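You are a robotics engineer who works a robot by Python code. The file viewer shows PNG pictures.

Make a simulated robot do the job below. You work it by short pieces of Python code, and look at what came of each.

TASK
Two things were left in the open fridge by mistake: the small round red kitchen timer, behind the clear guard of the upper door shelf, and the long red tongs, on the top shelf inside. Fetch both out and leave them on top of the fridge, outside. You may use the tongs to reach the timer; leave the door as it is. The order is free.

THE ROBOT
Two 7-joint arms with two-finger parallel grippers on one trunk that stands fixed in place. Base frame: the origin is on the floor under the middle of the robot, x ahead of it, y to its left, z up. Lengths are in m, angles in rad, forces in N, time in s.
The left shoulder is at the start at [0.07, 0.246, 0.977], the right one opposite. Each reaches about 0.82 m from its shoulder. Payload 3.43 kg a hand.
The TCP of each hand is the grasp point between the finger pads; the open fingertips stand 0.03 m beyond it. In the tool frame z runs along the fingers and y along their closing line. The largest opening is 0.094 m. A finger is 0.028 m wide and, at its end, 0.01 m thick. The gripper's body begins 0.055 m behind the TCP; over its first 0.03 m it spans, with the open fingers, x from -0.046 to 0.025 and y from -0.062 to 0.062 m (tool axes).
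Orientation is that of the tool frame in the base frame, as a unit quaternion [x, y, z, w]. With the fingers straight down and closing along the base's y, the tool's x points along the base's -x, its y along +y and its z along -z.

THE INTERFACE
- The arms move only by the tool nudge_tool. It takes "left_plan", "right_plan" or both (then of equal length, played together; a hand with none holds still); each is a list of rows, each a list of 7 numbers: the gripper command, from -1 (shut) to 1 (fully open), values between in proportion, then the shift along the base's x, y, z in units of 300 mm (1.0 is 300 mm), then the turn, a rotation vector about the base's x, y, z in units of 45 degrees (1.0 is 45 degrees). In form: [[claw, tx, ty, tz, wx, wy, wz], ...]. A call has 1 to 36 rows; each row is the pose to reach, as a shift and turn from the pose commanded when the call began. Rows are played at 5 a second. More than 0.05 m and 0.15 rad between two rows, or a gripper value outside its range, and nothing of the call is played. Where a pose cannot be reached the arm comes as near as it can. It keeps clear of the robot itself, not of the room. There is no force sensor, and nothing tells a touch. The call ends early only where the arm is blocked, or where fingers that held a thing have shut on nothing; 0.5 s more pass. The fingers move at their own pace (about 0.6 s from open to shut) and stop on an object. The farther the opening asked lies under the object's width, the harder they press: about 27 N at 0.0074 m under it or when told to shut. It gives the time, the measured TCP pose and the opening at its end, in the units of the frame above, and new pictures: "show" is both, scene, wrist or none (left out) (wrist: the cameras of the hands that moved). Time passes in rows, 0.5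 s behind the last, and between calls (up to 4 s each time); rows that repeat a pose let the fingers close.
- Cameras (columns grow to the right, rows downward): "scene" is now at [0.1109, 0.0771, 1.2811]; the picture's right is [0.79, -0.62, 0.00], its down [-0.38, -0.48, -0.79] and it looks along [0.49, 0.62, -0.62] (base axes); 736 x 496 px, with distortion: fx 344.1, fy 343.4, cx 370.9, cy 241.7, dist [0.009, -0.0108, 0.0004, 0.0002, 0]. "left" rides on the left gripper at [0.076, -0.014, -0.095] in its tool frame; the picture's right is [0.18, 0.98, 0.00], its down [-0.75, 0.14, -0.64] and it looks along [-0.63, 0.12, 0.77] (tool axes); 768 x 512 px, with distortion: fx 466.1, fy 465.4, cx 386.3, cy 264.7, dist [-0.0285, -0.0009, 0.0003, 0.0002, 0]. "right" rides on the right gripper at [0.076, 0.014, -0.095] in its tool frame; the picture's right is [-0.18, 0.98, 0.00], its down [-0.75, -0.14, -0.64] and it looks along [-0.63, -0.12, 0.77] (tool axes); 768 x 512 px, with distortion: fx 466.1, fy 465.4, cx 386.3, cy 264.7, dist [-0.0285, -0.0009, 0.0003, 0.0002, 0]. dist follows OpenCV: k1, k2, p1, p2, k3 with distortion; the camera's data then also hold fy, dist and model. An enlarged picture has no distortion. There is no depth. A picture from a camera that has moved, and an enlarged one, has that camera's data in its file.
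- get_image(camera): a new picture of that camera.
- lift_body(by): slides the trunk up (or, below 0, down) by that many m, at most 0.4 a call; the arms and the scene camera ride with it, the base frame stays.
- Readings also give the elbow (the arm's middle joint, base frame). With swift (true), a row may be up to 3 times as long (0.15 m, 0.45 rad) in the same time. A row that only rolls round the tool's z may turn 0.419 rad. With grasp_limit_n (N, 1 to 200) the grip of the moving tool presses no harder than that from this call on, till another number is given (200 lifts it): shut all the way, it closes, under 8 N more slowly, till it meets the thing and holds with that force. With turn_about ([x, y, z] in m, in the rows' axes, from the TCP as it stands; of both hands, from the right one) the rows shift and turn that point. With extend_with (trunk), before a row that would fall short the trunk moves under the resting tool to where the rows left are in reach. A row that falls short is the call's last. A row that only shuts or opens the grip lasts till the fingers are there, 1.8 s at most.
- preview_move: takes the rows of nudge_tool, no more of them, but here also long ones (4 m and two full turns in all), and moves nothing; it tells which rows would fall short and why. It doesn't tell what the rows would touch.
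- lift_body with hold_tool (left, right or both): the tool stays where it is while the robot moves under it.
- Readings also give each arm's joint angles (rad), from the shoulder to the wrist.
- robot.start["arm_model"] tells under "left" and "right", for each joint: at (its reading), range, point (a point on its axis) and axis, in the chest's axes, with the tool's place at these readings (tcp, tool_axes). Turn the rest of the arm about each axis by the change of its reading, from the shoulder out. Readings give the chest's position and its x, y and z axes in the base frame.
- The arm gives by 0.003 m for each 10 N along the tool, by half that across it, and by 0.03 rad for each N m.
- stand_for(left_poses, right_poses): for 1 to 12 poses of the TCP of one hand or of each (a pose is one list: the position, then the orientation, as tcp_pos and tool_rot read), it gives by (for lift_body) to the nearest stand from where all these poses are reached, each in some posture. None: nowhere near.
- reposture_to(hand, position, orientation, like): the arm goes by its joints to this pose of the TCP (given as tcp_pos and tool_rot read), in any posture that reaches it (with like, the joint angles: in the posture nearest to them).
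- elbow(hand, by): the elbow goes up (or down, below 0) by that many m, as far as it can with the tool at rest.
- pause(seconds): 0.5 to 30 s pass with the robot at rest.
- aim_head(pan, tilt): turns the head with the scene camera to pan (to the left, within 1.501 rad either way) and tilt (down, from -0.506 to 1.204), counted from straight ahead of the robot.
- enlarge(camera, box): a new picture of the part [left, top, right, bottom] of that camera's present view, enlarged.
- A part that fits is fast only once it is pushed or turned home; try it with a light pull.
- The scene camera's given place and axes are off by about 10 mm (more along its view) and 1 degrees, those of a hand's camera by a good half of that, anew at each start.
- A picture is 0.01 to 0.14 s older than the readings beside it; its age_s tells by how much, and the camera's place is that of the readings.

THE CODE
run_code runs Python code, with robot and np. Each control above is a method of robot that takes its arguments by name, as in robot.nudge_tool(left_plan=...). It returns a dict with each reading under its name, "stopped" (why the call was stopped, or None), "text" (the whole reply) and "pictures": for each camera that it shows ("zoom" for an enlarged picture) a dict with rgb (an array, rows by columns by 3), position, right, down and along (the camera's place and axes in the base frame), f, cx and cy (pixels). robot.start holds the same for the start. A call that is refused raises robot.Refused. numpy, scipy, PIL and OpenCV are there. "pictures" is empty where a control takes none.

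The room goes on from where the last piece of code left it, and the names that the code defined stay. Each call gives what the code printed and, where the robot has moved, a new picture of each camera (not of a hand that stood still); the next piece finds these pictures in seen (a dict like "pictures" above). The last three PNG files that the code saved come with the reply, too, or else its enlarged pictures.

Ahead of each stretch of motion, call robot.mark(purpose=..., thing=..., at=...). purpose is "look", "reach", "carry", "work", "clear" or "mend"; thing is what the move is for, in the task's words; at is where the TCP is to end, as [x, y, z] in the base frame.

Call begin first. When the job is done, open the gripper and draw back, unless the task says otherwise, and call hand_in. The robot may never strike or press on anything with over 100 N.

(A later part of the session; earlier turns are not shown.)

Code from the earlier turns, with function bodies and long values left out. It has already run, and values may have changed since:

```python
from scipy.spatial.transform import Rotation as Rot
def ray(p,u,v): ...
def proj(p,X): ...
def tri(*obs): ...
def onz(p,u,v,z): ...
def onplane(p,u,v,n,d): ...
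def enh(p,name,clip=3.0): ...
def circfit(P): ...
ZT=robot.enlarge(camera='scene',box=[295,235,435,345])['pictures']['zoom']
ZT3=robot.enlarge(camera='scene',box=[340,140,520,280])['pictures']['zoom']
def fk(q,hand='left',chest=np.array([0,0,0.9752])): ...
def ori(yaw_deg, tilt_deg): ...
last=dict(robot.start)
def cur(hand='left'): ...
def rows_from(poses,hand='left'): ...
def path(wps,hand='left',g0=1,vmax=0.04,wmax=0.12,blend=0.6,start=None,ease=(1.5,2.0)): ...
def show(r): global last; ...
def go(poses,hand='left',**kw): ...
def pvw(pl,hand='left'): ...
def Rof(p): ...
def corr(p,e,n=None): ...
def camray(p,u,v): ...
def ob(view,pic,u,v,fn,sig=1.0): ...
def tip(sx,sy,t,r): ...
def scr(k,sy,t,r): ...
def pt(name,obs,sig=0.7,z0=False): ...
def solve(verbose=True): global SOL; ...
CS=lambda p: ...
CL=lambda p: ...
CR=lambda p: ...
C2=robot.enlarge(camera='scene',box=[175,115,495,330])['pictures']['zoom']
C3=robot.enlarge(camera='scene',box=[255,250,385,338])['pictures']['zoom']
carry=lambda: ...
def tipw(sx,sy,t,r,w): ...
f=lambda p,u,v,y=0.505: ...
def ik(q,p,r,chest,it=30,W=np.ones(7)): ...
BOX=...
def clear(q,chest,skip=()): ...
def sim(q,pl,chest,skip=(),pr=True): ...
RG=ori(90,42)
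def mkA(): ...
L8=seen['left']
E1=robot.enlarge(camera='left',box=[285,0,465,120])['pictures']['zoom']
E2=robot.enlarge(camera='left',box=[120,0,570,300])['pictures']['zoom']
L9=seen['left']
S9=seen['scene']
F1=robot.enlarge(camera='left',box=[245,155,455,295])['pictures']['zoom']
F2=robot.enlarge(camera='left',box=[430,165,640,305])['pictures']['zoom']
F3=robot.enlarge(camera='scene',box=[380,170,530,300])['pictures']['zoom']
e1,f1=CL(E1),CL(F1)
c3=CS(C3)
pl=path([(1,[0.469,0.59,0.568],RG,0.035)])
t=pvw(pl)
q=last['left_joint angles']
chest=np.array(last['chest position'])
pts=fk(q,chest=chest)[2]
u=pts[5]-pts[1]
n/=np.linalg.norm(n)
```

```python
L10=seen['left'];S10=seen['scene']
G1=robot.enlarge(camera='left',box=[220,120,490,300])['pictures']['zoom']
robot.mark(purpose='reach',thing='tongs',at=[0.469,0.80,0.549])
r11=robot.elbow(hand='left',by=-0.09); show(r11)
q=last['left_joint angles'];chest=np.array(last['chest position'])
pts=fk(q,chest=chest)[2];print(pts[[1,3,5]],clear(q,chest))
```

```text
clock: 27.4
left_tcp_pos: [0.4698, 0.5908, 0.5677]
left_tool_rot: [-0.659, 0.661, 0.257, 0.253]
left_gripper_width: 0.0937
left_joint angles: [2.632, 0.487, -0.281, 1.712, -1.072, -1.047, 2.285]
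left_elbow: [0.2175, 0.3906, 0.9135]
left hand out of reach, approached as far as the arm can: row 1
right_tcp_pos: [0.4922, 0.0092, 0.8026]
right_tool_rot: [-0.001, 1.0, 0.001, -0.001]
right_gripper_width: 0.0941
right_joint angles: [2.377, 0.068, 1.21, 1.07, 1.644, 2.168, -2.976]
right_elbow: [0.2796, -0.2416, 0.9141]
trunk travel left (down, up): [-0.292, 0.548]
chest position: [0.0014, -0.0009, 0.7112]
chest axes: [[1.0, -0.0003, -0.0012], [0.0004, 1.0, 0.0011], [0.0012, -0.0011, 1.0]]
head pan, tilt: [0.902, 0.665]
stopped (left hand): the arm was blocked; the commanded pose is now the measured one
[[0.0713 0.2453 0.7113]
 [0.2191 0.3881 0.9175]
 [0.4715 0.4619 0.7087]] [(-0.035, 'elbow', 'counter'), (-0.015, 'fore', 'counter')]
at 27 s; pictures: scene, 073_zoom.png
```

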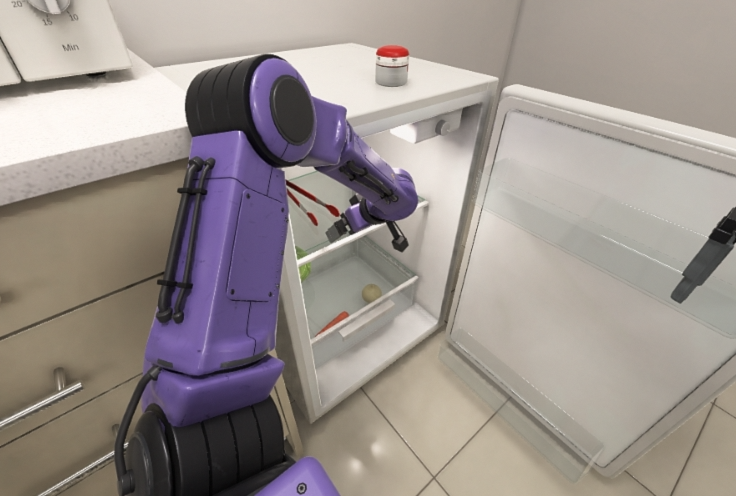

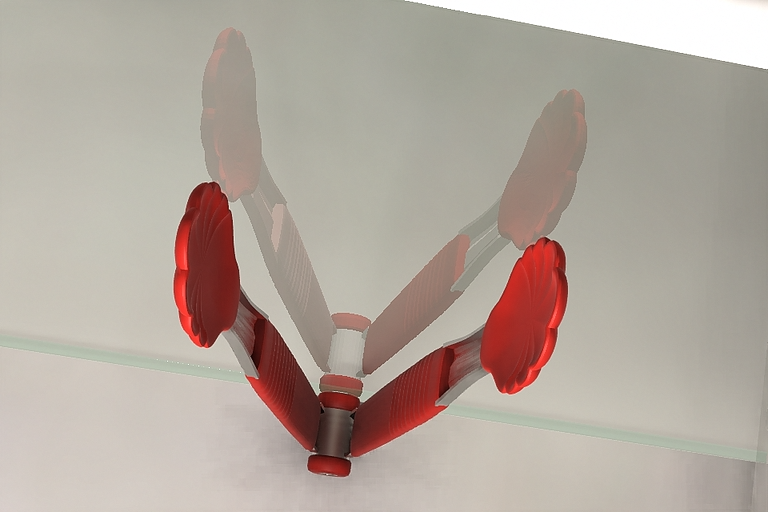

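```python
HP=np.array([[sx*0.014,sy*0.057,0.03] for sx in(-1,1) for sy in(-1,1)]+[[x,sy*0.075,z] for x in(-0.046,0.025) for sy in(-1,1) for z in(-0.055,-0.1)]+[[0.095,-0.014+s*0.018,z] for s in(-1,1) for z in(-0.082,-0.11)])
def hclear(q,chest):
    t,R,_,_=fk(q,chest=chest); P=t+HP@R.T
    return min((round(float(np.linalg.norm(np.maximum(0,np.maximum(np.array(l)-P,P-np.array(h))),axis=1).min()),3),b) for b,(l,h) in BOX.items())
def swivel(q,q3,p,r):
    q=np.array(q,float)
    for v in np.linspace(q[2],q3,15):
        q[2]=v; q,e=ik(q,np.array(p),r,chest,60,W=np.array([1,1,0,1,1,1,1.]))
    assert e<1e-3,e
    return q
def jl(qa,qb):
    for s in np.linspace(0,1,7):
        q=np.array(qa)*(1-s)+s*qb; t,R,pts,_=fk(q,chest=chest)
        print('   ',np.round(t,3),round(np.degrees((Rot.from_matrix(R)*RG.inv()).magnitude()),1),np.round(pts[3],3),clear(q,chest)[0],hclear(q,chest))
q0=last['left_joint angles']
qa=swivel(q0,-0.62,[0.469,0.59,0.57],RG);print(qa);jl(q0,qa)
qb=swivel(qa,-1.0,[0.469,0.625,0.57],RG);print(qb);jl(qa,qb)
qc=swivel(qb,-1.52,[0.469,0.665,0.568],RG);print(qc);jl(qb,qc)
print('a->c');jl(qa,qc)
```

```text
[ 2.4131  0.0209 -0.62    1.7202 -0.4168 -0.5987  1.7524]
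    [0.472 0.59  0.568] 0.4 [0.219 0.388 0.917] (-0.035, 'elbow', 'counter') (0.023, 'shelf')
    [0.464 0.589 0.561] 2.4 [0.231 0.37  0.92 ] (-0.013, 'elbow', 'counter') (0.017, 'shelf')
    [0.458 0.588 0.557] 3.9 [0.243 0.35  0.922] (0.009, 'elbow', 'counter') (0.015, 'shelf')
    [0.456 0.588 0.556] 4.4 [0.254 0.331 0.921] (0.028, 'fore', 'top') (0.015, 'shelf')
    [0.457 0.589 0.557] 3.9 [0.264 0.31  0.92 ] (0.031, 'fore', 'top') (0.015, 'shelf')
    [0.461 0.589 0.562] 2.4 [0.273 0.29  0.916] (0.034, 'fore', 'top') (0.017, 'shelf')
    [0.469 0.59  0.57 ] 0.0 [0.282 0.269 0.911] (0.036, 'fore', 'top') (0.025, 'shelf')
[ 2.0895 -0.1704 -1.      1.6356  0.6294 -0.5735  0.9312]
    [0.469 0.59  0.57 ] 0.0 [0.282 0.269 0.911] (0.036, 'fore', 'top') (0.025, 'shelf')
    [0.46  0.598 0.565] 2.3 [0.292 0.261 0.901] (0.034, 'fore', 'top') (0.015, 'shelf')
    [0.454 0.605 0.562] 3.6 [0.301 0.253 0.89 ] (0.032, 'fore', 'top') (0.011, 'shelf')
    [0.452 0.611 0.562] 4.0 [0.31  0.245 0.878] (0.031, 'fore', 'top') (0.01, 'shelf')
    [0.454 0.617 0.563] 3.6 [0.318 0.237 0.866] (0.03, 'fore', 'top') (0.012, 'shelf')
    [0.46  0.621 0.566] 2.2 [0.325 0.229 0.854] (0.029, 'fore', 'top') (0.016, 'shelf')
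    [0.469 0.625 0.57 ] 0.0 [0.331 0.221 0.841] (0.028, 'fore', 'top') (0.021, 'shelf')
[ 1.6115 -0.1886 -1.52    1.522   1.5655 -0.9603  0.5835]
    [0.469 0.625 0.57 ] 0.0 [0.331 0.221 0.841] (0.028, 'fore', 'top') (0.021, 'shelf')
    [0.457 0.638 0.567] 2.8 [0.339 0.221 0.822] (0.028, 'fore', 'top') (0.018, 'shelf')
    [0.45  0.648 0.566] 4.5 [0.347 0.221 0.803] (0.028, 'fore', 'top') (0.016, 'shelf')
    [0.447 0.656 0.566] 5.1 [0.352 0.221 0.783] (0.029, 'fore', 'top') (0.016, 'shelf')
    [0.45  0.662 0.566] 4.5 [0.357 0.221 0.763] (0.03, 'fore', 'top') (0.017, 'shelf')
    [0.457 0.665 0.567] 2.8 [0.36  0.221 0.742] (0.031, 'wrist', 'top') (0.018, 'shelf')
    [0.469 0.665 0.568] 0.0 [0.361 0.22  0.722] (0.031, 'wrist', 'top') (0.019, 'shelf')
a->c
    [0.469 0.59  0.57 ] 0.0 [0.282 0.269 0.911] (0.036, 'fore', 'top') (0.025, 'shelf')
    [0.427 0.619 0.555] 9.6 [0.305 0.262 0.884] (0.031, 'fore', 'top') (0.002, 'shelf')
    [0.4   0.639 0.55 ] 15.6 [0.325 0.255 0.854] (0.028, 'fore', 'top') (0.0, 'shelf')
    [0.391 0.654 0.551] 17.8 [0.34  0.247 0.823] (0.028, 'fore', 'top') (0.0, 'shelf')
    [0.399 0.664 0.555] 15.9 [0.352 0.239 0.79 ] (0.03, 'fore', 'top') (0.001, 'shelf')
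    [0.426 0.669 0.562] 9.9 [0.359 0.23  0.756] (0.032, 'fore', 'top') (0.01, 'shelf')
    [0.469 0.665 0.568] 0.0 [0.361 0.22  0.722] (0.031, 'wrist', 'top') (0.019, 'shelf')
at 27 s; pictures: none, as the robot has not moved
```

```python
Pa=[0.478,0.585,0.58]
qa=swivel(q0,-0.62,Pa,RG);print(qa);jl(q0,qa)
robot.mark(purpose='mend',thing='tongs',at=Pa)
try:
    r12=robot.reposture_to(hand='left',position=Pa,orientation=list(map(float,RG.as_quat())),like=list(map(float,qa))); show(r12)
except robot.Refused as e: print('REFUSED',e)
```

```text
[ 2.4141  0.0012 -0.62    1.6936 -0.3542 -0.6364  1.7194]
    [0.472 0.59  0.568] 0.4 [0.219 0.388 0.917] (-0.035, 'elbow', 'counter') (0.023, 'shelf')
    [0.464 0.589 0.563] 2.6 [0.231 0.369 0.921] (-0.012, 'elbow', 'counter') (0.018, 'shelf')
    [0.46  0.588 0.561] 4.1 [0.243 0.349 0.922] (0.011, 'elbow', 'counter') (0.017, 'shelf')
    [0.459 0.587 0.561] 4.6 [0.254 0.328 0.922] (0.027, 'fore', 'top') (0.017, 'shelf')
    [0.462 0.587 0.565] 4.1 [0.264 0.307 0.92 ] (0.03, 'fore', 'top') (0.02, 'shelf')
    [0.468 0.586 0.571] 2.5 [0.274 0.285 0.917] (0.032, 'fore', 'top') (0.026, 'shelf')
    [0.478 0.585 0.58 ] 0.0 [0.282 0.263 0.912] (0.031, 'wrist', 'top') (0.036, 'shelf')
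clock: 28.9
left_tcp_pos: [0.4773, 0.5839, 0.5795]
left_tool_rot: [-0.66, 0.661, 0.253, 0.254]
left_gripper_width: 0.0937
left_joint angles: [2.41, -0.005, -0.621, 1.691, -0.342, -0.635, 1.714]
left_elbow: [0.2834, 0.26, 0.9124]
right_tcp_pos: [0.492, 0.0109, 0.8018]
right_tool_rot: [-0.001, 1.0, 0.001, 0.0]
right_gripper_width: 0.0941
right_joint angles: [2.377, 0.066, 1.21, 1.068, 1.644, 2.168, -2.976]
right_elbow: [0.2796, -0.2416, 0.9141]
trunk travel left (down, up): [-0.292, 0.548]
chest position: [-0.0008, 0.0009, 0.7111]
chest axes: [[1.0, 0.0, -0.0002], [0.0, 1.0, -0.0002], [0.0002, 0.0002, 1.0]]
head pan, tilt: [0.902, 0.665]
at 29 s; pictures: scene, left
```

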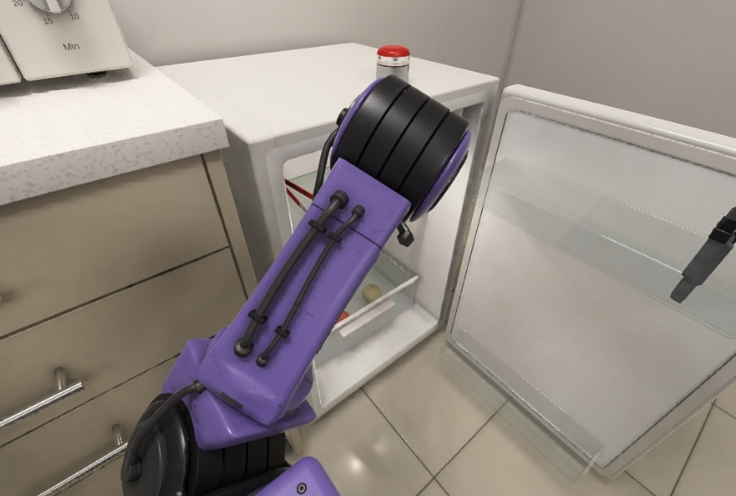

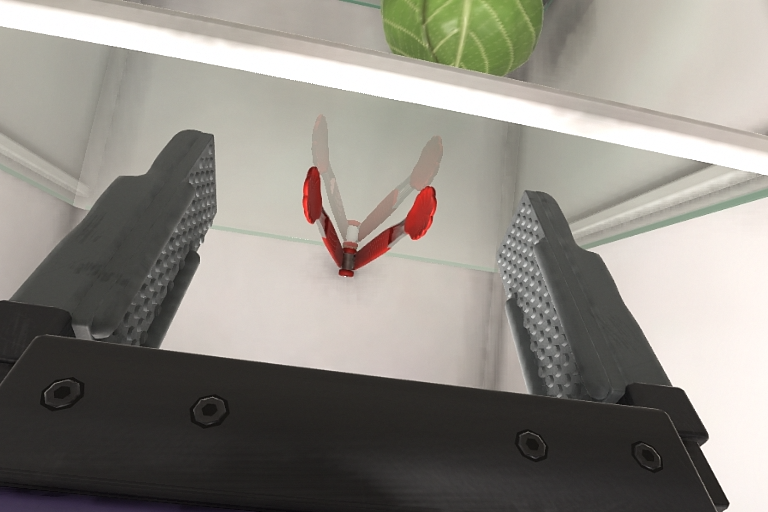

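```python
def rep(P,q3,r=None):
    r=r or RG
    q0=last['left_joint angles'];qt=swivel(q0,q3,P,r);print(qt);jl(q0,qt)
    x=robot.reposture_to(hand='left',position=list(map(float,P)),orientation=list(map(float,r.as_quat())),like=list(map(float,qt)))
    last.update({k:v for k,v in x.items() if k!='pictures'})
    print(x['stopped'],x['left_tcp_pos'],x['left_joint angles'],x['left_elbow'],x['chest position'])
    assert x['stopped'] is None and np.abs(np.array(x['left_joint angles'])-qt).max()<0.1
    return x
chest=np.array([0,0,0.7112])
robot.mark(purpose='reach',thing='tongs',at=[0.469,0.80,0.549])
r13=rep([0.478,0.615,0.578],-1.0)
r14=rep([0.471,0.648,0.574],-1.55)
```

```text
[ 2.0943 -0.1982 -1.      1.6198  0.6209 -0.6178  0.979 ]
    [0.478 0.584 0.58 ] 0.2 [0.281 0.262 0.911] (0.031, 'wrist', 'top') (0.036, 'shelf')
    [0.47  0.592 0.575] 1.9 [0.291 0.254 0.9  ] (0.03, 'wrist', 'top') (0.027, 'shelf')
    [0.465 0.598 0.572] 3.2 [0.3   0.246 0.89 ] (0.029, 'wrist', 'top') (0.022, 'shelf')
    [0.463 0.604 0.571] 3.6 [0.308 0.238 0.878] (0.028, 'wrist', 'top') (0.02, 'shelf')
    [0.465 0.609 0.572] 3.2 [0.316 0.23  0.867] (0.027, 'fore', 'top') (0.021, 'shelf')
    [0.47  0.612 0.574] 2.0 [0.322 0.222 0.854] (0.025, 'wrist', 'top') (0.024, 'shelf')
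    [0.478 0.615 0.578] 0.0 [0.328 0.214 0.842] (0.022, 'wrist', 'top') (0.029, 'shelf')
None [0.4785, 0.6148, 0.5783] [2.101, -0.194, -0.99, 1.62, 0.597, -0.614, 0.995] [0.3283, 0.2152, 0.8459] [-0.0016, -0.0002, 0.7114]
[ 1.5991 -0.2451 -1.55    1.561   1.5825 -0.9966  0.6075]
    [0.478 0.615 0.577] 0.1 [0.327 0.215 0.843] (0.023, 'wrist', 'top') (0.029, 'shelf')
    [0.463 0.627 0.573] 3.1 [0.336 0.214 0.824] (0.025, 'wrist', 'top') (0.023, 'shelf')
    [0.454 0.636 0.571] 5.0 [0.344 0.212 0.803] (0.027, 'fore', 'top') (0.021, 'shelf')
    [0.45  0.643 0.571] 5.6 [0.35  0.211 0.783] (0.027, 'wrist', 'top') (0.02, 'shelf')
    [0.452 0.648 0.571] 5.0 [0.354 0.209 0.761] (0.027, 'wrist', 'top') (0.022, 'shelf')
    [0.459 0.649 0.573] 3.1 [0.357 0.207 0.74 ] (0.026, 'wrist', 'top') (0.023, 'shelf')
    [0.471 0.648 0.574] 0.0 [0.358 0.205 0.719] (0.025, 'wrist', 'top') (0.025, 'shelf')
None [0.4705, 0.6474, 0.5752] [1.67, -0.241, -1.475, 1.562, 1.478, -0.934, 0.613] [0.3559, 0.2067, 0.7377] [-0.0, -0.0008, 0.7102]
Traceback (most recent call last):
  File "code39", line 13, in <module>
    r14=rep([0.471,0.648,0.574],-1.55)
  File "code39", line 8, in rep
    assert x['stopped'] is None and np.abs(np.array(x['left_joint angles'])-qt).max()<0.1
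           ^^^^^^^^^^^^^^^^^^^^^^^^^^^^^^^^^^^^^^^^^^^^^^^^^^^^^^^^^^^^^^^^^^^^^^^^^^^^^^
AssertionError
at 32 s; pictures: scene, left
```

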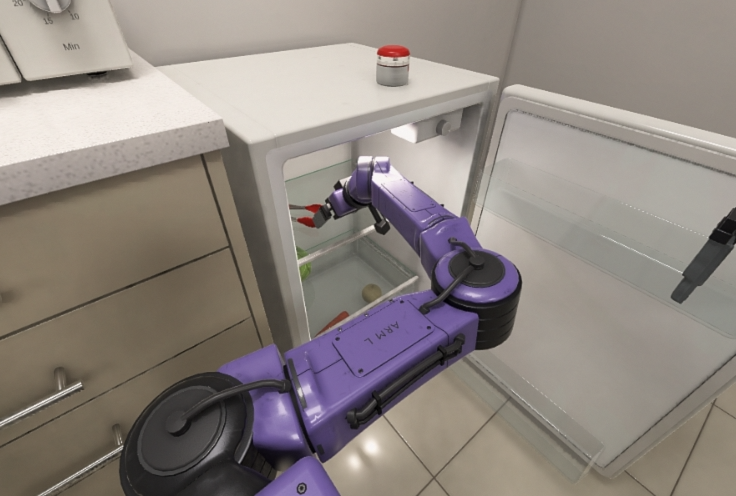

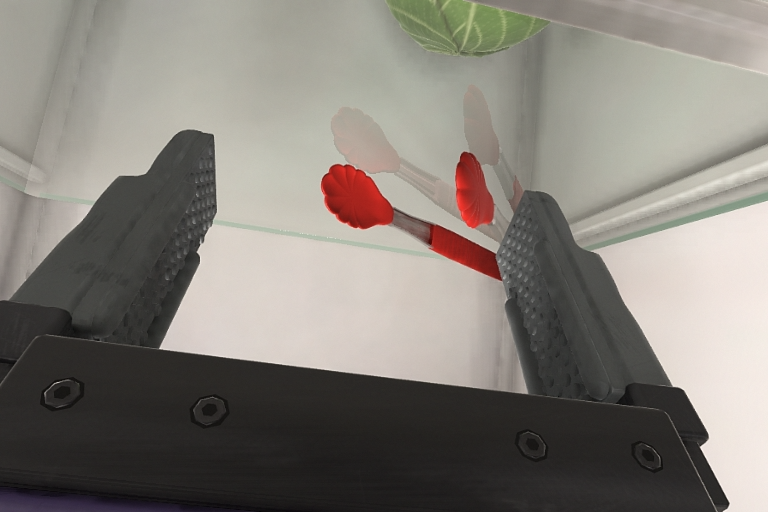

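```python
print(last['text'])
L14=seen['left'];S14=seen['scene']
H1=robot.enlarge(camera='left',box=[280,70,610,290])['pictures']['zoom']
H2=robot.enlarge(camera='scene',box=[265,140,445,262])['pictures']['zoom']
H3=robot.enlarge(camera='scene',box=[270,90,520,420])['pictures']['zoom']
```

```text
clock: 32.4
left_tcp_pos: [0.4705, 0.6474, 0.5752]
left_tool_rot: [0.661, -0.66, -0.253, -0.252]
left_gripper_width: 0.0937
left_joint angles: [1.67, -0.241, -1.475, 1.562, 1.478, -0.934, 0.613]
left_elbow: [0.3559, 0.2067, 0.7377]
right_tcp_pos: [0.4901, 0.0099, 0.8028]
right_tool_rot: [-0.001, 1.0, 0.001, 0.0]
right_gripper_width: 0.0941
right_joint angles: [2.377, 0.07, 1.21, 1.072, 1.644, 2.166, -2.972]
right_elbow: [0.2773, -0.2388, 0.915]
trunk travel left (down, up): [-0.292, 0.548]
chest position: [-0.0, -0.0008, 0.7102]
chest axes: [[1.0, 0.0, -0.0002], [0.0, 1.0, -0.0001], [0.0002, 0.0001, 1.0]]
head pan, tilt: [0.902, 0.665]
at 32 s; pictures: 081_zoom.png, 082_zoom.png, 083_zoom.png
```

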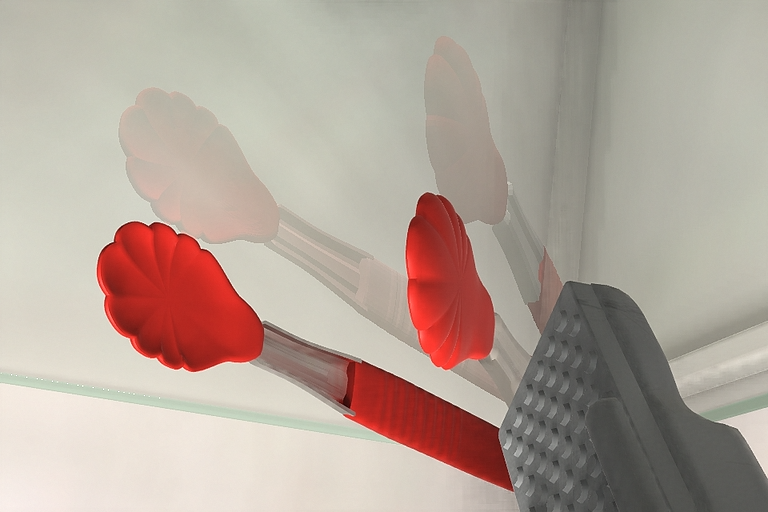

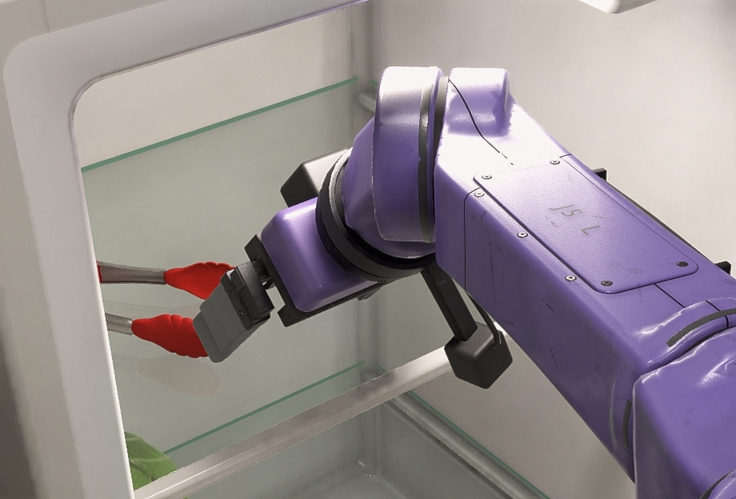

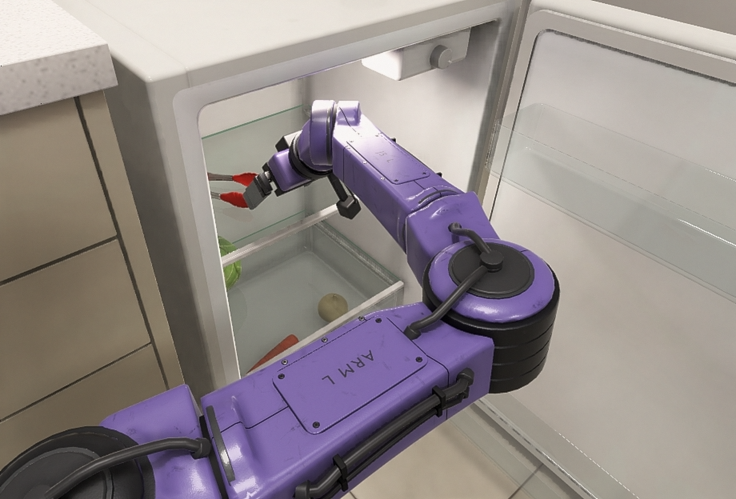

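```python
h1,h2=CL(H1),CS(H2)
print('R root',tri((h1,257,342),(h2,165,276)))
print('R grip',tri((h1,352,388),(h2,102,272)))
print('L root',tri((h1,492,335),(h2,132,326)))
def mirror(p,z=0.513):
    q=dict(p); q['position']=p['position']*[1,1,-1]+[0,0,2*z]
    for k in('right','down','along'): q[k]=p[k]*[1,1,-1]
    return q
m1=mirror(h1)
print('R root top',tri((h1,250,362),(m1,281,206)),'R grip top',tri((h1,346,415),(m1,368,257)))
print('L root top',tri((h1,486,358),(m1,510,182)),'L head top',tri((h1,445,370),(m1,443,36)),'R head top',tri((h1,175,370),(m1,172,91)))
print('R tip',tri((h1,97,268),(m1,119,133)))
print('R arm far',onz(h1,499,428,0.5195),onz(h1,512,490,0.5365),onz(h1,362,361,0.5195),onz(h1,346,415,0.5365))
p,r=cur();print('fingertip check',proj(h2,p+r.apply([[0.0135,0.057,0.03],[-0.0135,0.057,0.03]])))
print(L14['position']-r.apply([0.076,-0.014,-0.095]))
```

```text
R root (array([0.4507, 0.7744, 0.5282]), [0.0002, 0.0002])
R grip (array([0.4202, 0.8015, 0.5295]), [0.0003, 0.0003])
L root (array([0.4059, 0.7373, 0.5282]), [0.0004, 0.0004])
R root top (array([0.4503, 0.7748, 0.533 ]), [0.0013, 0.0013]) R grip top (array([0.4191, 0.807 , 0.5357]), [0.0005, 0.0005])
L root top (array([0.4055, 0.7378, 0.5328]), [0.0007, 0.0007]) L head top (array([0.4282, 0.7068, 0.5451]), [0.0034, 0.0034]) R head top (array([0.4751, 0.747 , 0.5438]), [0.0046, 0.0046])
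R tip (array([0.4894, 0.7379, 0.5276]), [0.0001, 0.0001])
R arm far [0.3529 0.8686 0.5195] [0.3375 0.8907 0.5365] [0.4164 0.809  0.5195] [0.4205 0.8031 0.5365]
fingertip check [[209.659  362.3366]
 [188.1567 320.7317]]
[0.4716 0.6474 0.5742]
at 32 s; pictures: none, as the robot has not moved
```

```python
BOX['lwall']=([0.25,0.503,0],[0.293,1.02,0.85])
yw=129; hd=np.array([np.cos(np.radians(yw)),np.sin(np.radians(yw)),0]); RG2=ori(yw,44)
root=np.array([0.4281,0.756,0])
Gg=root+0.045*hd+[0,0,0.549]; Pre=root-0.02*hd+[0,0,0.585]
pl=path([(1,[0.466,0.69,0.587],ori(112,43),0.025),(1,Pre,RG2,0.025)],wmax=0.11)
pl2=path([(1,Gg-0.012*hd+[0,0,0.018],RG2,0.025),(1,Gg,RG2,0.015)],start=(Pre,RG2))
q,w=sim(last['left_joint angles'],pl+pl2,chest); print(hclear(q,chest),Gg)
print(pvw(pl+pl2))
pts=fk(last['left_joint angles'],chest=chest)[2]
print(pts[5],proj(h2,pts[5]),proj(h2,pts[5]+[0,0,0.04]),proj(h2,pts[5]+[0,0,0.06]))
```

```text
[0.47  0.651 0.576] [ 1.66 -0.23 -1.49  1.53  1.45 -0.96  0.68] [0.358 0.21  0.735] (0.022, 'wrist', 'top') 
[0.469 0.663 0.579] [ 1.64 -0.17 -1.51  1.45  1.4  -1.03  0.86] [0.36  0.225 0.73 ] (0.02, 'wrist', 'top') 
[0.468 0.675 0.583] [ 1.62 -0.11 -1.54  1.34  1.34 -1.12  1.04] [0.361 0.244 0.726] (0.017, 'wrist', 'top') 
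[0.465 0.688 0.586] [ 1.61 -0.03 -1.55  1.23  1.31 -1.22  1.22] [0.36  0.266 0.723] (0.015, 'wrist', 'top') 
[0.459 0.704 0.586] [ 1.61  0.06 -1.56  1.11  1.28 -1.32  1.39] [0.357 0.292 0.722] (0.013, 'wrist', 'light') 
[0.45  0.722 0.586] [ 1.6   0.16 -1.56  0.96  1.26 -1.42  1.55] [0.351 0.322 0.721] (0.009, 'wrist', 'light') 
[0.443 0.736 0.585] [ 1.61  0.26 -1.55  0.83  1.25 -1.51  1.69] [0.342 0.348 0.72 ] (0.007, 'wrist', 'light') 
[0.441 0.74  0.585] [ 1.61  0.29 -1.55  0.78  1.25 -1.55  1.73] [0.339 0.358 0.72 ] (0.006, 'wrist', 'light') 
[0.436 0.746 0.583] [ 1.6   0.3  -1.55  0.78  1.25 -1.54  1.72] [0.337 0.361 0.719] (0.011, 'wrist', 'light') 
[0.425 0.76  0.576] [ 1.59  0.34 -1.54  0.77  1.25 -1.51  1.7 ] [0.333 0.371 0.715] (0.023, 'wrist', 'light') 
[0.413 0.775 0.569] [ 1.57  0.38 -1.54  0.75  1.26 -1.48  1.68] [0.327 0.382 0.711] (0.035, 'wrist', 'light') 
[0.405 0.785 0.56 ] [ 1.55  0.41 -1.53  0.73  1.26 -1.46  1.67] [0.323 0.39  0.706] (0.027, 'fore', 'lwall') 
[0.401 0.79  0.552] [ 1.54  0.43 -1.53  0.72  1.26 -1.45  1.67] [0.32  0.394 0.702] (0.022, 'fore', 'lwall') 
[0.4   0.791 0.549] [ 1.53  0.44 -1.52  0.71  1.26 -1.44  1.67] [0.32  0.395 0.701] (0.021, 'fore', 'lwall') 
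(0.001, 'shelf') [0.3998 0.791  0.549 ]
every row is in reach
[0.4707 0.521  0.7163] [[440.1466 151.2338]] [[441.1141  69.4765]] [[441.6276  26.0829]]
at 32 s; pictures: scene
```

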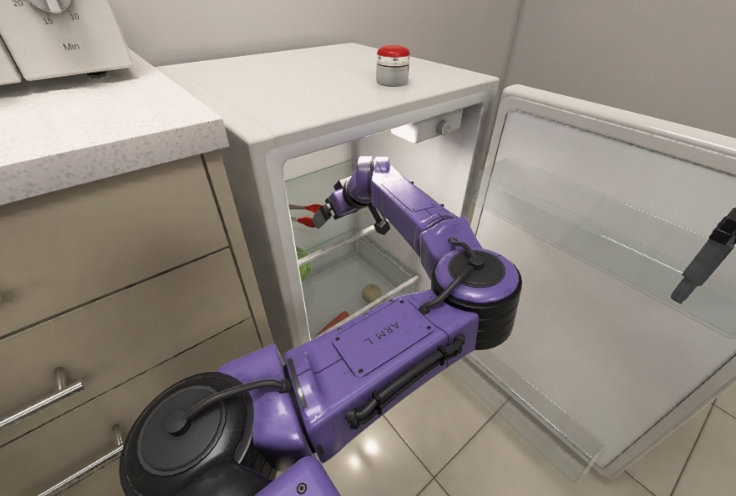

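```python
print('lamp corner',tri((CS(ZT3),283,377),(CS(H3),401,80),(CL(L8),138,45)))
print('opening TL',tri((CS(C3),272,245),(CS(H2),72,105)))
Pre=root+0.008*hd+[0,0,0.587]
pl=path([(1,[0.462,0.68,0.588],ori(103,43),0.025),(1,Pre,RG2,0.025)],wmax=0.11)
q,w=sim(last['left_joint angles'],pl,chest)
t=pvw(pl);print(t); assert 'every row' in t and w[0]>0.01
robot.mark(purpose='reach',thing='tongs',at=list(map(float,Gg)))
r15=go(pl,show='both')
```

```text
lamp corner (array([0.5836, 0.5255, 0.7542]), [0.0015, 0.0023, 0.0011])
opening TL (array([0.2904, 0.5069, 0.7987]), [0.0005, 0.0005])
[0.469 0.653 0.577] [ 1.66 -0.22 -1.49  1.53  1.45 -0.96  0.67] [0.358 0.211 0.735] (0.022, 'wrist', 'top') 
[0.465 0.667 0.583] [ 1.64 -0.17 -1.52  1.45  1.4  -1.03  0.84] [0.36  0.228 0.731] (0.017, 'wrist', 'top') 
[0.46  0.684 0.587] [ 1.63 -0.09 -1.54  1.35  1.35 -1.11  1.01] [0.361 0.249 0.727] (0.014, 'wrist', 'top') 
[0.451 0.703 0.588] [ 1.62 -0.   -1.56  1.24  1.31 -1.19  1.17] [0.359 0.274 0.724] (0.014, 'wrist', 'top') 
[0.442 0.723 0.587] [ 1.61  0.09 -1.56  1.12  1.29 -1.28  1.33] [0.355 0.303 0.722] (0.015, 'wrist', 'top') 
[0.432 0.743 0.587] [ 1.6   0.21 -1.57  0.97  1.27 -1.39  1.5 ] [0.347 0.335 0.721] (0.016, 'wrist', 'top') 
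[0.425 0.757 0.587] [ 1.61  0.31 -1.56  0.82  1.25 -1.48  1.64] [0.337 0.362 0.72 ] (0.016, 'wrist', 'top') 
[0.423 0.762 0.587] [ 1.61  0.35 -1.56  0.77  1.25 -1.52  1.69] [0.332 0.373 0.72 ] (0.016, 'wrist', 'top') 
every row is in reach
clock: 34.6
left_tcp_pos: [0.4233, 0.7617, 0.5852]
left_tool_rot: [0.835, -0.398, -0.341, -0.165]
left_gripper_width: 0.0937
left_joint angles: [1.595, 0.34, -1.56, 0.777, 1.257, -1.513, 1.691]
left_elbow: [0.3327, 0.3714, 0.7175]
right_tcp_pos: [0.4901, 0.01, 0.8027]
right_tool_rot: [-0.001, 1.0, 0.001, 0.0]
right_gripper_width: 0.0941
right_joint angles: [2.375, 0.073, 1.213, 1.08, 1.646, 2.159, -2.965]
right_elbow: [0.2796, -0.2389, 0.9183]
left joints allow a turn about the tool's z of: [4.887, -1.222]
trunk travel left (down, up): [-0.292, 0.548]
chest position: [0.0001, -0.0007, 0.7135]
chest axes: [[1.0, 0.0, -0.0001], [0.0, 1.0, -0.0002], [0.0001, 0.0002, 1.0]]
head pan, tilt: [0.902, 0.665]
at 35 s; pictures: scene, left
```

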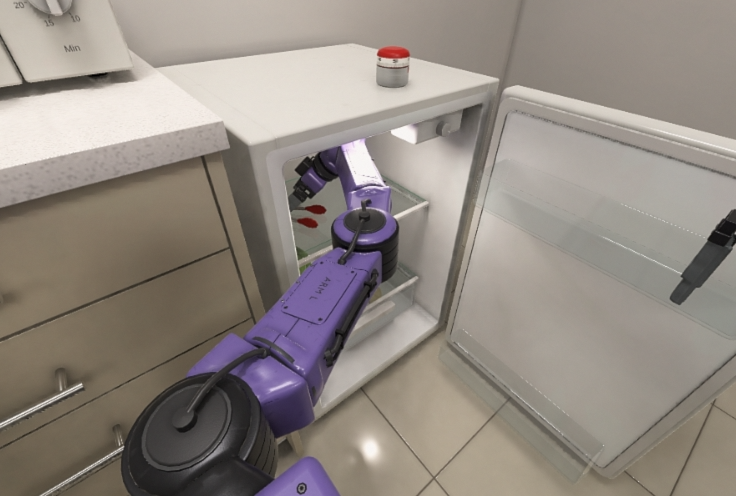

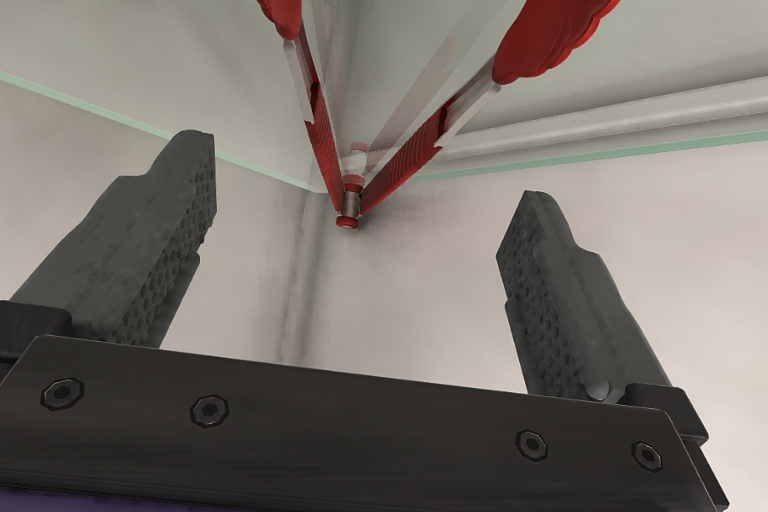

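```python
L15=seen['left'];l=CL(L15)
p,r=cur();t15=L15['position']-r.apply([0.076,-0.014,-0.095]);print(t15,p,fk(last['left_joint angles'],chest=np.array(last['chest position']))[0])
a=onz(l,309,122,0.536);b=onz(l,438,146,0.536);c=onz(l,347,227,0.544);c2=onz(l,354,175,0.513)
print(a,b,(a+b)/2,c,c2,np.degrees(np.arctan2(*(c-(a+b)/2)[1::-1])))
print(tri((l,309,122),(h1,346,415)),tri((l,289,40),(h1,250,362)),tri((l,497,85),(h1,486,358)))
lf=np.array([-hd[1],hd[0],0]);print('lateral',((a+b)/2-t15)@lf,(c-t15)@lf,'along',((a+b)/2-t15)@hd,(c-t15)@hd)
I1=robot.enlarge(camera='scene',box=[240,130,450,290])['pictures']['zoom']
```

```text
[0.4232 0.7629 0.586 ] [0.4233 0.7617 0.5852] [0.4226 0.761  0.5859]
[0.4177 0.8074 0.536 ] [0.3812 0.7779 0.536 ] [0.3994 0.7926 0.536 ] [0.3019 0.9135 0.544 ] [0.3156 0.8985 0.513 ] 128.8838881665654
(array([0.4198, 0.8046, 0.5367]), [0.0006, 0.0006]) (array([0.4514, 0.7726, 0.5341]), [0.0007, 0.0007]) (array([0.4051, 0.7404, 0.5325]), [0.0004, 0.0004])
lateral -0.00019447929237874717 -0.0005091952552352424 along 0.03807488142715718 0.19337233216051783
at 35 s; pictures: 089_zoom.png
```

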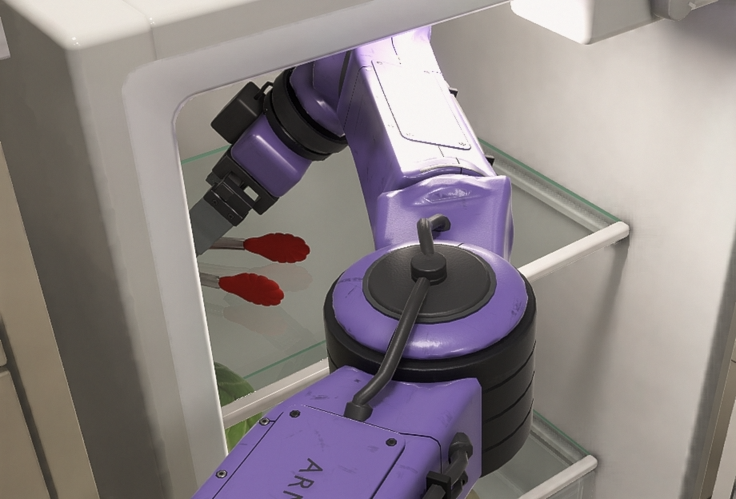

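```python
p,r=cur()
Gg=np.r_[(p+0.044*hd)[:2],0.548]
pl=path([(1,Gg-0.010*hd+[0,0,0.014],RG2,0.022),(1,Gg,RG2,0.012)])
q,w=sim(last['left_joint angles'],pl,np.array(last['chest position']),pr=False);print(w,Gg)
t=pvw(pl);print(t); assert 'every row' in t
robot.mark(purpose='reach',thing='tongs',at=list(map(float,Gg)))
r16=go(pl,show='both')
```

```text
(0.016, 'fore', 'lwall') [0.3956 0.7959 0.548 ]
every row is in reach
clock: 36.2
left_tcp_pos: [0.3949, 0.7973, 0.5478]
left_tool_rot: [0.837, -0.401, -0.338, -0.159]
left_gripper_width: 0.0937
left_joint angles: [1.534, 0.457, -1.511, 0.696, 1.25, -1.435, 1.662]
left_elbow: [0.313, 0.4008, 0.7031]
right_tcp_pos: [0.4901, 0.01, 0.8028]
right_tool_rot: [-0.001, 1.0, 0.001, 0.0]
right_gripper_width: 0.0941
right_joint angles: [2.375, 0.073, 1.213, 1.08, 1.646, 2.159, -2.965]
right_elbow: [0.2796, -0.2389, 0.9183]
left joints allow a turn about the tool's z of: [4.712, -1.222]
trunk travel left (down, up): [-0.292, 0.548]
chest position: [0.0001, -0.0007, 0.7135]
chest axes: [[1.0, 0.0, -0.0001], [0.0, 1.0, -0.0003], [0.0001, 0.0003, 1.0]]
head pan, tilt: [0.902, 0.665]
at 36 s; pictures: scene, left
```

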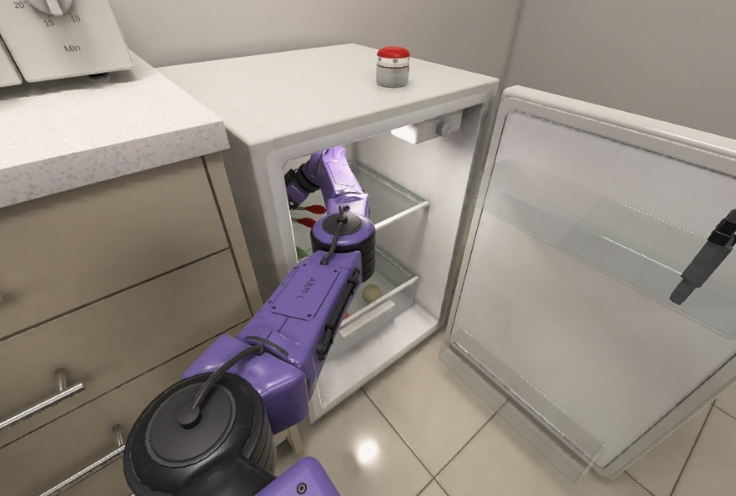

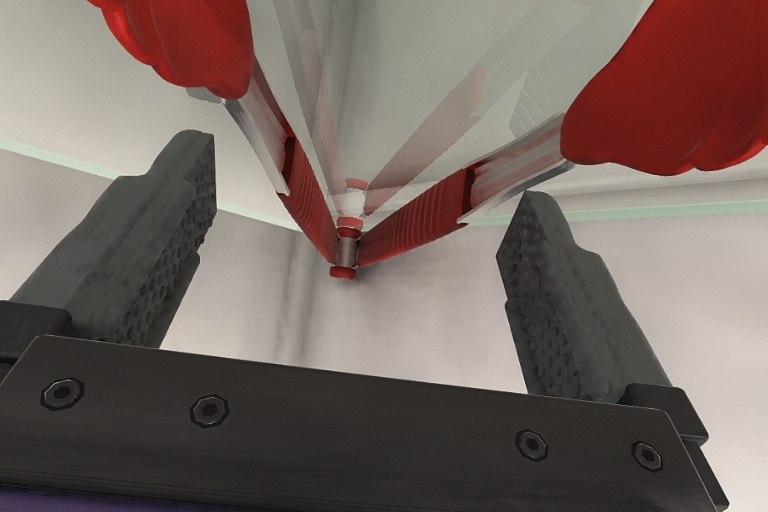

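```python
L16=seen['left']
robot.mark(purpose='reach',thing='tongs',at=list(map(float,Gg)))
r17=robot.nudge_tool(left_plan=[[-1,0,0,0,0,0,0]],grasp_limit_n=22,show='both'); show(r17)
```

```text
clock: 39.2
left_tcp_pos: [0.3951, 0.797, 0.5477]
left_tool_rot: [0.838, -0.399, -0.337, -0.159]
left_gripper_width: 0.0104
left_joint angles: [1.538, 0.456, -1.51, 0.7, 1.248, -1.433, 1.66]
left_elbow: [0.3175, 0.3993, 0.7033]
right_tcp_pos: [0.4901, 0.01, 0.8028]
right_tool_rot: [-0.001, 1.0, 0.001, 0.0]
right_gripper_width: 0.0941
right_joint angles: [2.375, 0.072, 1.211, 1.08, 1.646, 2.159, -2.965]
right_elbow: [0.2828, -0.2349, 0.9112]
left joints allow a turn about the tool's z of: [4.712, -1.222]
trunk travel left (down, up): [-0.292, 0.548]
chest position: [0.0001, -0.0008, 0.7135]
chest axes: [[1.0, 0.0, -0.0001], [0.0, 1.0, -0.0001], [0.0001, 0.0001, 1.0]]
head pan, tilt: [0.902, 0.665]
at 39 s; pictures: scene, left
```

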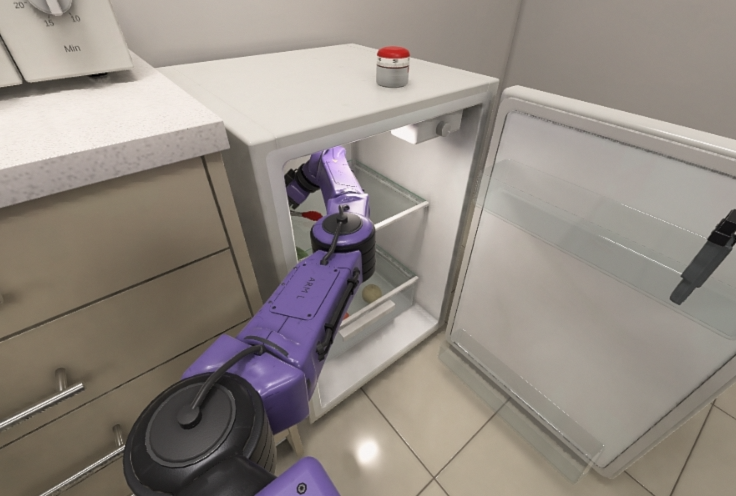

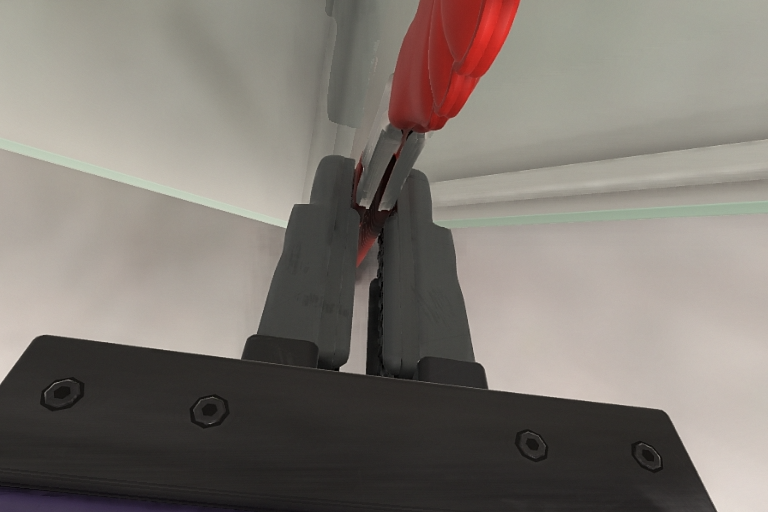

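```python
L17=seen['left']
p,r=cur(); chest=np.array(last['chest position'])
TP=r.inv().apply(np.array([p+s*hd+[0,0,z-p[2]] for s in(-0.115,0.16) for z in(0.513,0.544)])-p)
HP=np.r_[HP,TP]
RC=Rot.from_euler('z',-39,degrees=True)*r
Rz=lambda d:Rot.from_euler('z',d,degrees=True)
PT=[0.41,0.69,0.885]
pl=path([(-1,p-0.012*hd+[0,0,0.028],r,0.018),(-1,[0.445,0.73,0.581],Rz(-16)*r,0.028),(-1,[0.48,0.645,0.583],RC,0.03)],g0=-1,wmax=0.11)
q=last['left_joint angles']
for g,pp,rr in pl:
    q,e=ik(q,pp,rr,chest);print(np.round(pp,3),np.round(q,2),np.round(fk(q,chest=chest)[2][3],3),clear(q,chest)[0],hclear(q,chest),np.round(pp+rr.apply(TP[2]),3))
t=pvw(pl);print(t); assert 'every row' in t
robot.mark(purpose='carry',thing='tongs',at=PT)
r18=go(pl,show='both')
```

```text
[0.397 0.795 0.553] [ 1.54  0.46 -1.51  0.69  1.25 -1.45  1.67] [0.316 0.401 0.705] (0.015, 'fore', 'lwall') (0.001, 'shelf') [0.296 0.92  0.518]
[0.401 0.789 0.567] [ 1.57  0.43 -1.53  0.72  1.24 -1.46  1.65] [0.321 0.394 0.713] (0.022, 'fore', 'lwall') (0.009, 'lwall') [0.302 0.914 0.532]
[0.411 0.776 0.576] [ 1.59  0.35 -1.54  0.83  1.24 -1.41  1.57] [0.332 0.372 0.717] (0.027, 'wrist', 'top') (0.024, 'shelf') [0.318 0.906 0.541]
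[0.426 0.756 0.579] [ 1.6   0.23 -1.54  0.97  1.25 -1.31  1.42] [0.345 0.341 0.72 ] (0.024, 'wrist', 'top') (0.027, 'shelf') [0.346 0.894 0.544]
[0.441 0.734 0.58 ] [ 1.6   0.12 -1.54  1.1   1.27 -1.22  1.28] [0.354 0.31  0.722] (0.022, 'wrist', 'top') (0.029, 'shelf') [0.375 0.88  0.546]
[0.452 0.712 0.581] [ 1.61  0.02 -1.53  1.23  1.29 -1.13  1.13] [0.359 0.28  0.725] (0.021, 'wrist', 'top') (0.03, 'shelf') [0.402 0.864 0.547]
[0.462 0.69  0.582] [ 1.63 -0.08 -1.51  1.35  1.32 -1.05  0.97] [0.361 0.251 0.73 ] (0.021, 'wrist', 'top') (0.03, 'shelf') [0.428 0.846 0.547]
[0.471 0.667 0.582] [ 1.65 -0.17 -1.49  1.45  1.36 -0.97  0.82] [0.36  0.226 0.736] (0.02, 'wrist', 'top') (0.031, 'shelf') [0.454 0.826 0.548]
[0.478 0.651 0.583] [ 1.67 -0.23 -1.47  1.52  1.39 -0.92  0.7 ] [0.357 0.208 0.741] (0.02, 'wrist', 'top') (0.031, 'shelf') [0.473 0.811 0.548]
[0.48  0.645 0.583] [ 1.68 -0.25 -1.46  1.54  1.4  -0.9   0.66] [0.356 0.202 0.742] (0.02, 'wrist', 'top') (0.031, 'shelf') [0.48  0.805 0.548]
every row is in reach
clock: 41.6
left_tcp_pos: [0.4811, 0.6432, 0.5825]
left_tool_rot: [0.657, -0.657, -0.264, -0.26]
left_gripper_width: 0.0104
left_joint angles: [1.674, -0.251, -1.484, 1.536, 1.428, -0.93, 0.663]
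left_elbow: [0.357, 0.2027, 0.7405]
right_tcp_pos: [0.4902, 0.0101, 0.8027]
right_tool_rot: [-0.001, 1.0, 0.001, 0.0]
right_gripper_width: 0.0941
right_joint angles: [2.377, 0.07, 1.211, 1.073, 1.646, 2.166, -2.972]
right_elbow: [0.2782, -0.2366, 0.9159]
left joints allow a turn about the tool's z of: [5.236, -2.269]
trunk travel left (down, up): [-0.292, 0.548]
chest position: [-0.0004, 0.0002, 0.7128]
chest axes: [[1.0, 0.0, -0.0003], [0.0, 1.0, -0.0003], [0.0003, 0.0003, 1.0]]
head pan, tilt: [0.902, 0.665]
at 42 s; pictures: scene, left
```

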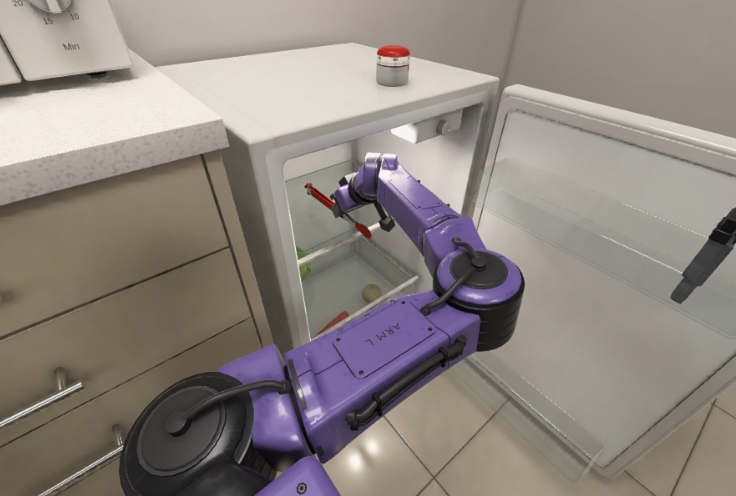

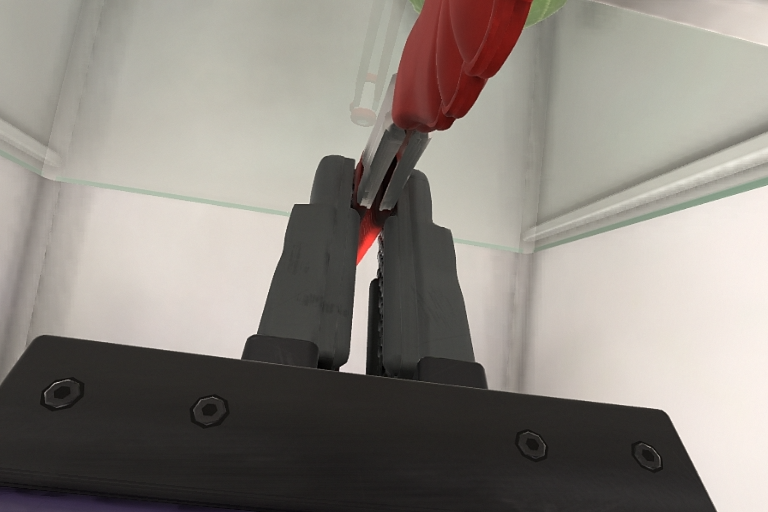

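```python
L18=seen['left']
J1=robot.enlarge(camera='scene',box=[280,145,430,247])['pictures']['zoom']
chest=np.array(last['chest position']); p,r=cur(); RG=r
pl=path([(-1,[0.48,0.45,0.60],r,0.03),(-1,[0.47,0.31,0.64],Rz(-15)*r,0.035)],g0=-1)
print(pvw(pl))
q0=last['left_joint angles']
for P1,q31,P2,q32 in [([0.50,0.57,0.595],-0.95,[0.50,0.47,0.62],-0.45),([0.51,0.53,0.61],-0.7,[0.49,0.31,0.65],-0.1)]:
    qa=swivel(q0,q31,p,r); qa=swivel(qa,q31,P1,r);print(qa);jl(q0,qa)
    qb=swivel(qa,q32,P1,r); qb=swivel(qb,q32,P2,Rz(-10)*r);print(qb);jl(qa,qb)
```

```text
every row is in reach
[ 2.1309 -0.3058 -0.95    1.6261  0.5121 -0.6973  1.1771]
    [0.48  0.645 0.586] 0.1 [0.356 0.203 0.74 ] (0.016, 'wrist', 'top') (0.034, 'shelf')
    [0.474 0.637 0.584] 2.5 [0.353 0.2   0.759] (0.017, 'wrist', 'top') (0.029, 'shelf')
    [0.472 0.627 0.582] 4.0 [0.349 0.197 0.778] (0.018, 'wrist', 'top') (0.027, 'shelf')
    [0.474 0.615 0.582] 4.4 [0.343 0.194 0.796] (0.018, 'wrist', 'top') (0.027, 'shelf')
    [0.479 0.602 0.584] 3.9 [0.336 0.19  0.814] (0.021, 'wrist', 'top') (0.029, 'shelf')
    [0.488 0.587 0.589] 2.4 [0.328 0.186 0.832] (0.025, 'wrist', 'top') (0.034, 'shelf')
    [0.5   0.57  0.595] 0.0 [0.319 0.182 0.849] (0.033, 'wrist', 'top') (0.026, 'light')
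[ 2.5832 -0.2558 -0.45    1.8606 -0.3043 -0.6807  1.7325]
    [0.5   0.57  0.595] 0.0 [0.319 0.182 0.849] (0.033, 'wrist', 'top') (0.026, 'light')
    [0.494 0.557 0.595] 1.1 [0.309 0.183 0.866] (0.039, 'wrist', 'top') (0.03, 'light')
    [0.491 0.543 0.596] 1.9 [0.298 0.184 0.882] (0.049, 'wrist', 'top') (0.037, 'light')
    [0.49  0.526 0.599] 2.8 [0.286 0.185 0.898] (0.06, 'wrist', 'top') (0.042, 'shelf')
    [0.491 0.509 0.604] 4.4 [0.272 0.185 0.912] (0.073, 'wrist', 'top') (0.047, 'shelf')
    [0.495 0.49  0.611] 6.8 [0.258 0.185 0.926] (0.088, 'flange', 'top') (0.056, 'shelf')
    [0.5  0.47 0.62] 10.0 [0.242 0.186 0.939] (0.097, 'flange', 'top') (0.068, 'shelf')
[ 2.3324 -0.2579 -0.7     1.6482  0.0744 -0.7602  1.5546]
    [0.48  0.645 0.586] 0.1 [0.356 0.203 0.74 ] (0.016, 'wrist', 'top') (0.034, 'shelf')
    [0.466 0.634 0.579] 5.2 [0.352 0.202 0.767] (0.019, 'wrist', 'top') (0.021, 'shelf')
    [0.46  0.619 0.575] 8.3 [0.345 0.201 0.794] (0.02, 'wrist', 'top') (0.014, 'shelf')
    [0.462 0.601 0.576] 9.4 [0.336 0.199 0.821] (0.022, 'wrist', 'top') (0.014, 'shelf')
    [0.472 0.58  0.582] 8.3 [0.323 0.197 0.846] (0.027, 'wrist', 'top') (0.021, 'shelf')
    [0.488 0.557 0.593] 5.1 [0.309 0.194 0.87 ] (0.037, 'wrist', 'top') (0.033, 'light')
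    [0.51 0.53 0.61] 0.0 [0.291 0.191 0.893] (0.056, 'wrist', 'top') (0.036, 'light')
Traceback (most recent call last):
  File "code48", line 10, in <module>
    qb=swivel(qa,q32,P1,r); qb=swivel(qb,q32,P2,Rz(-10)*r);print(qb);jl(qa,qb)
                               ~~~~~~^^^^^^^^^^^^^^^^^^^^^
  File "code37", line 10, in swivel
    assert e<1e-3,e
           ^^^^^^
AssertionError: 0.01597897662663173
at 42 s; pictures: scene, 098_zoom.png
```

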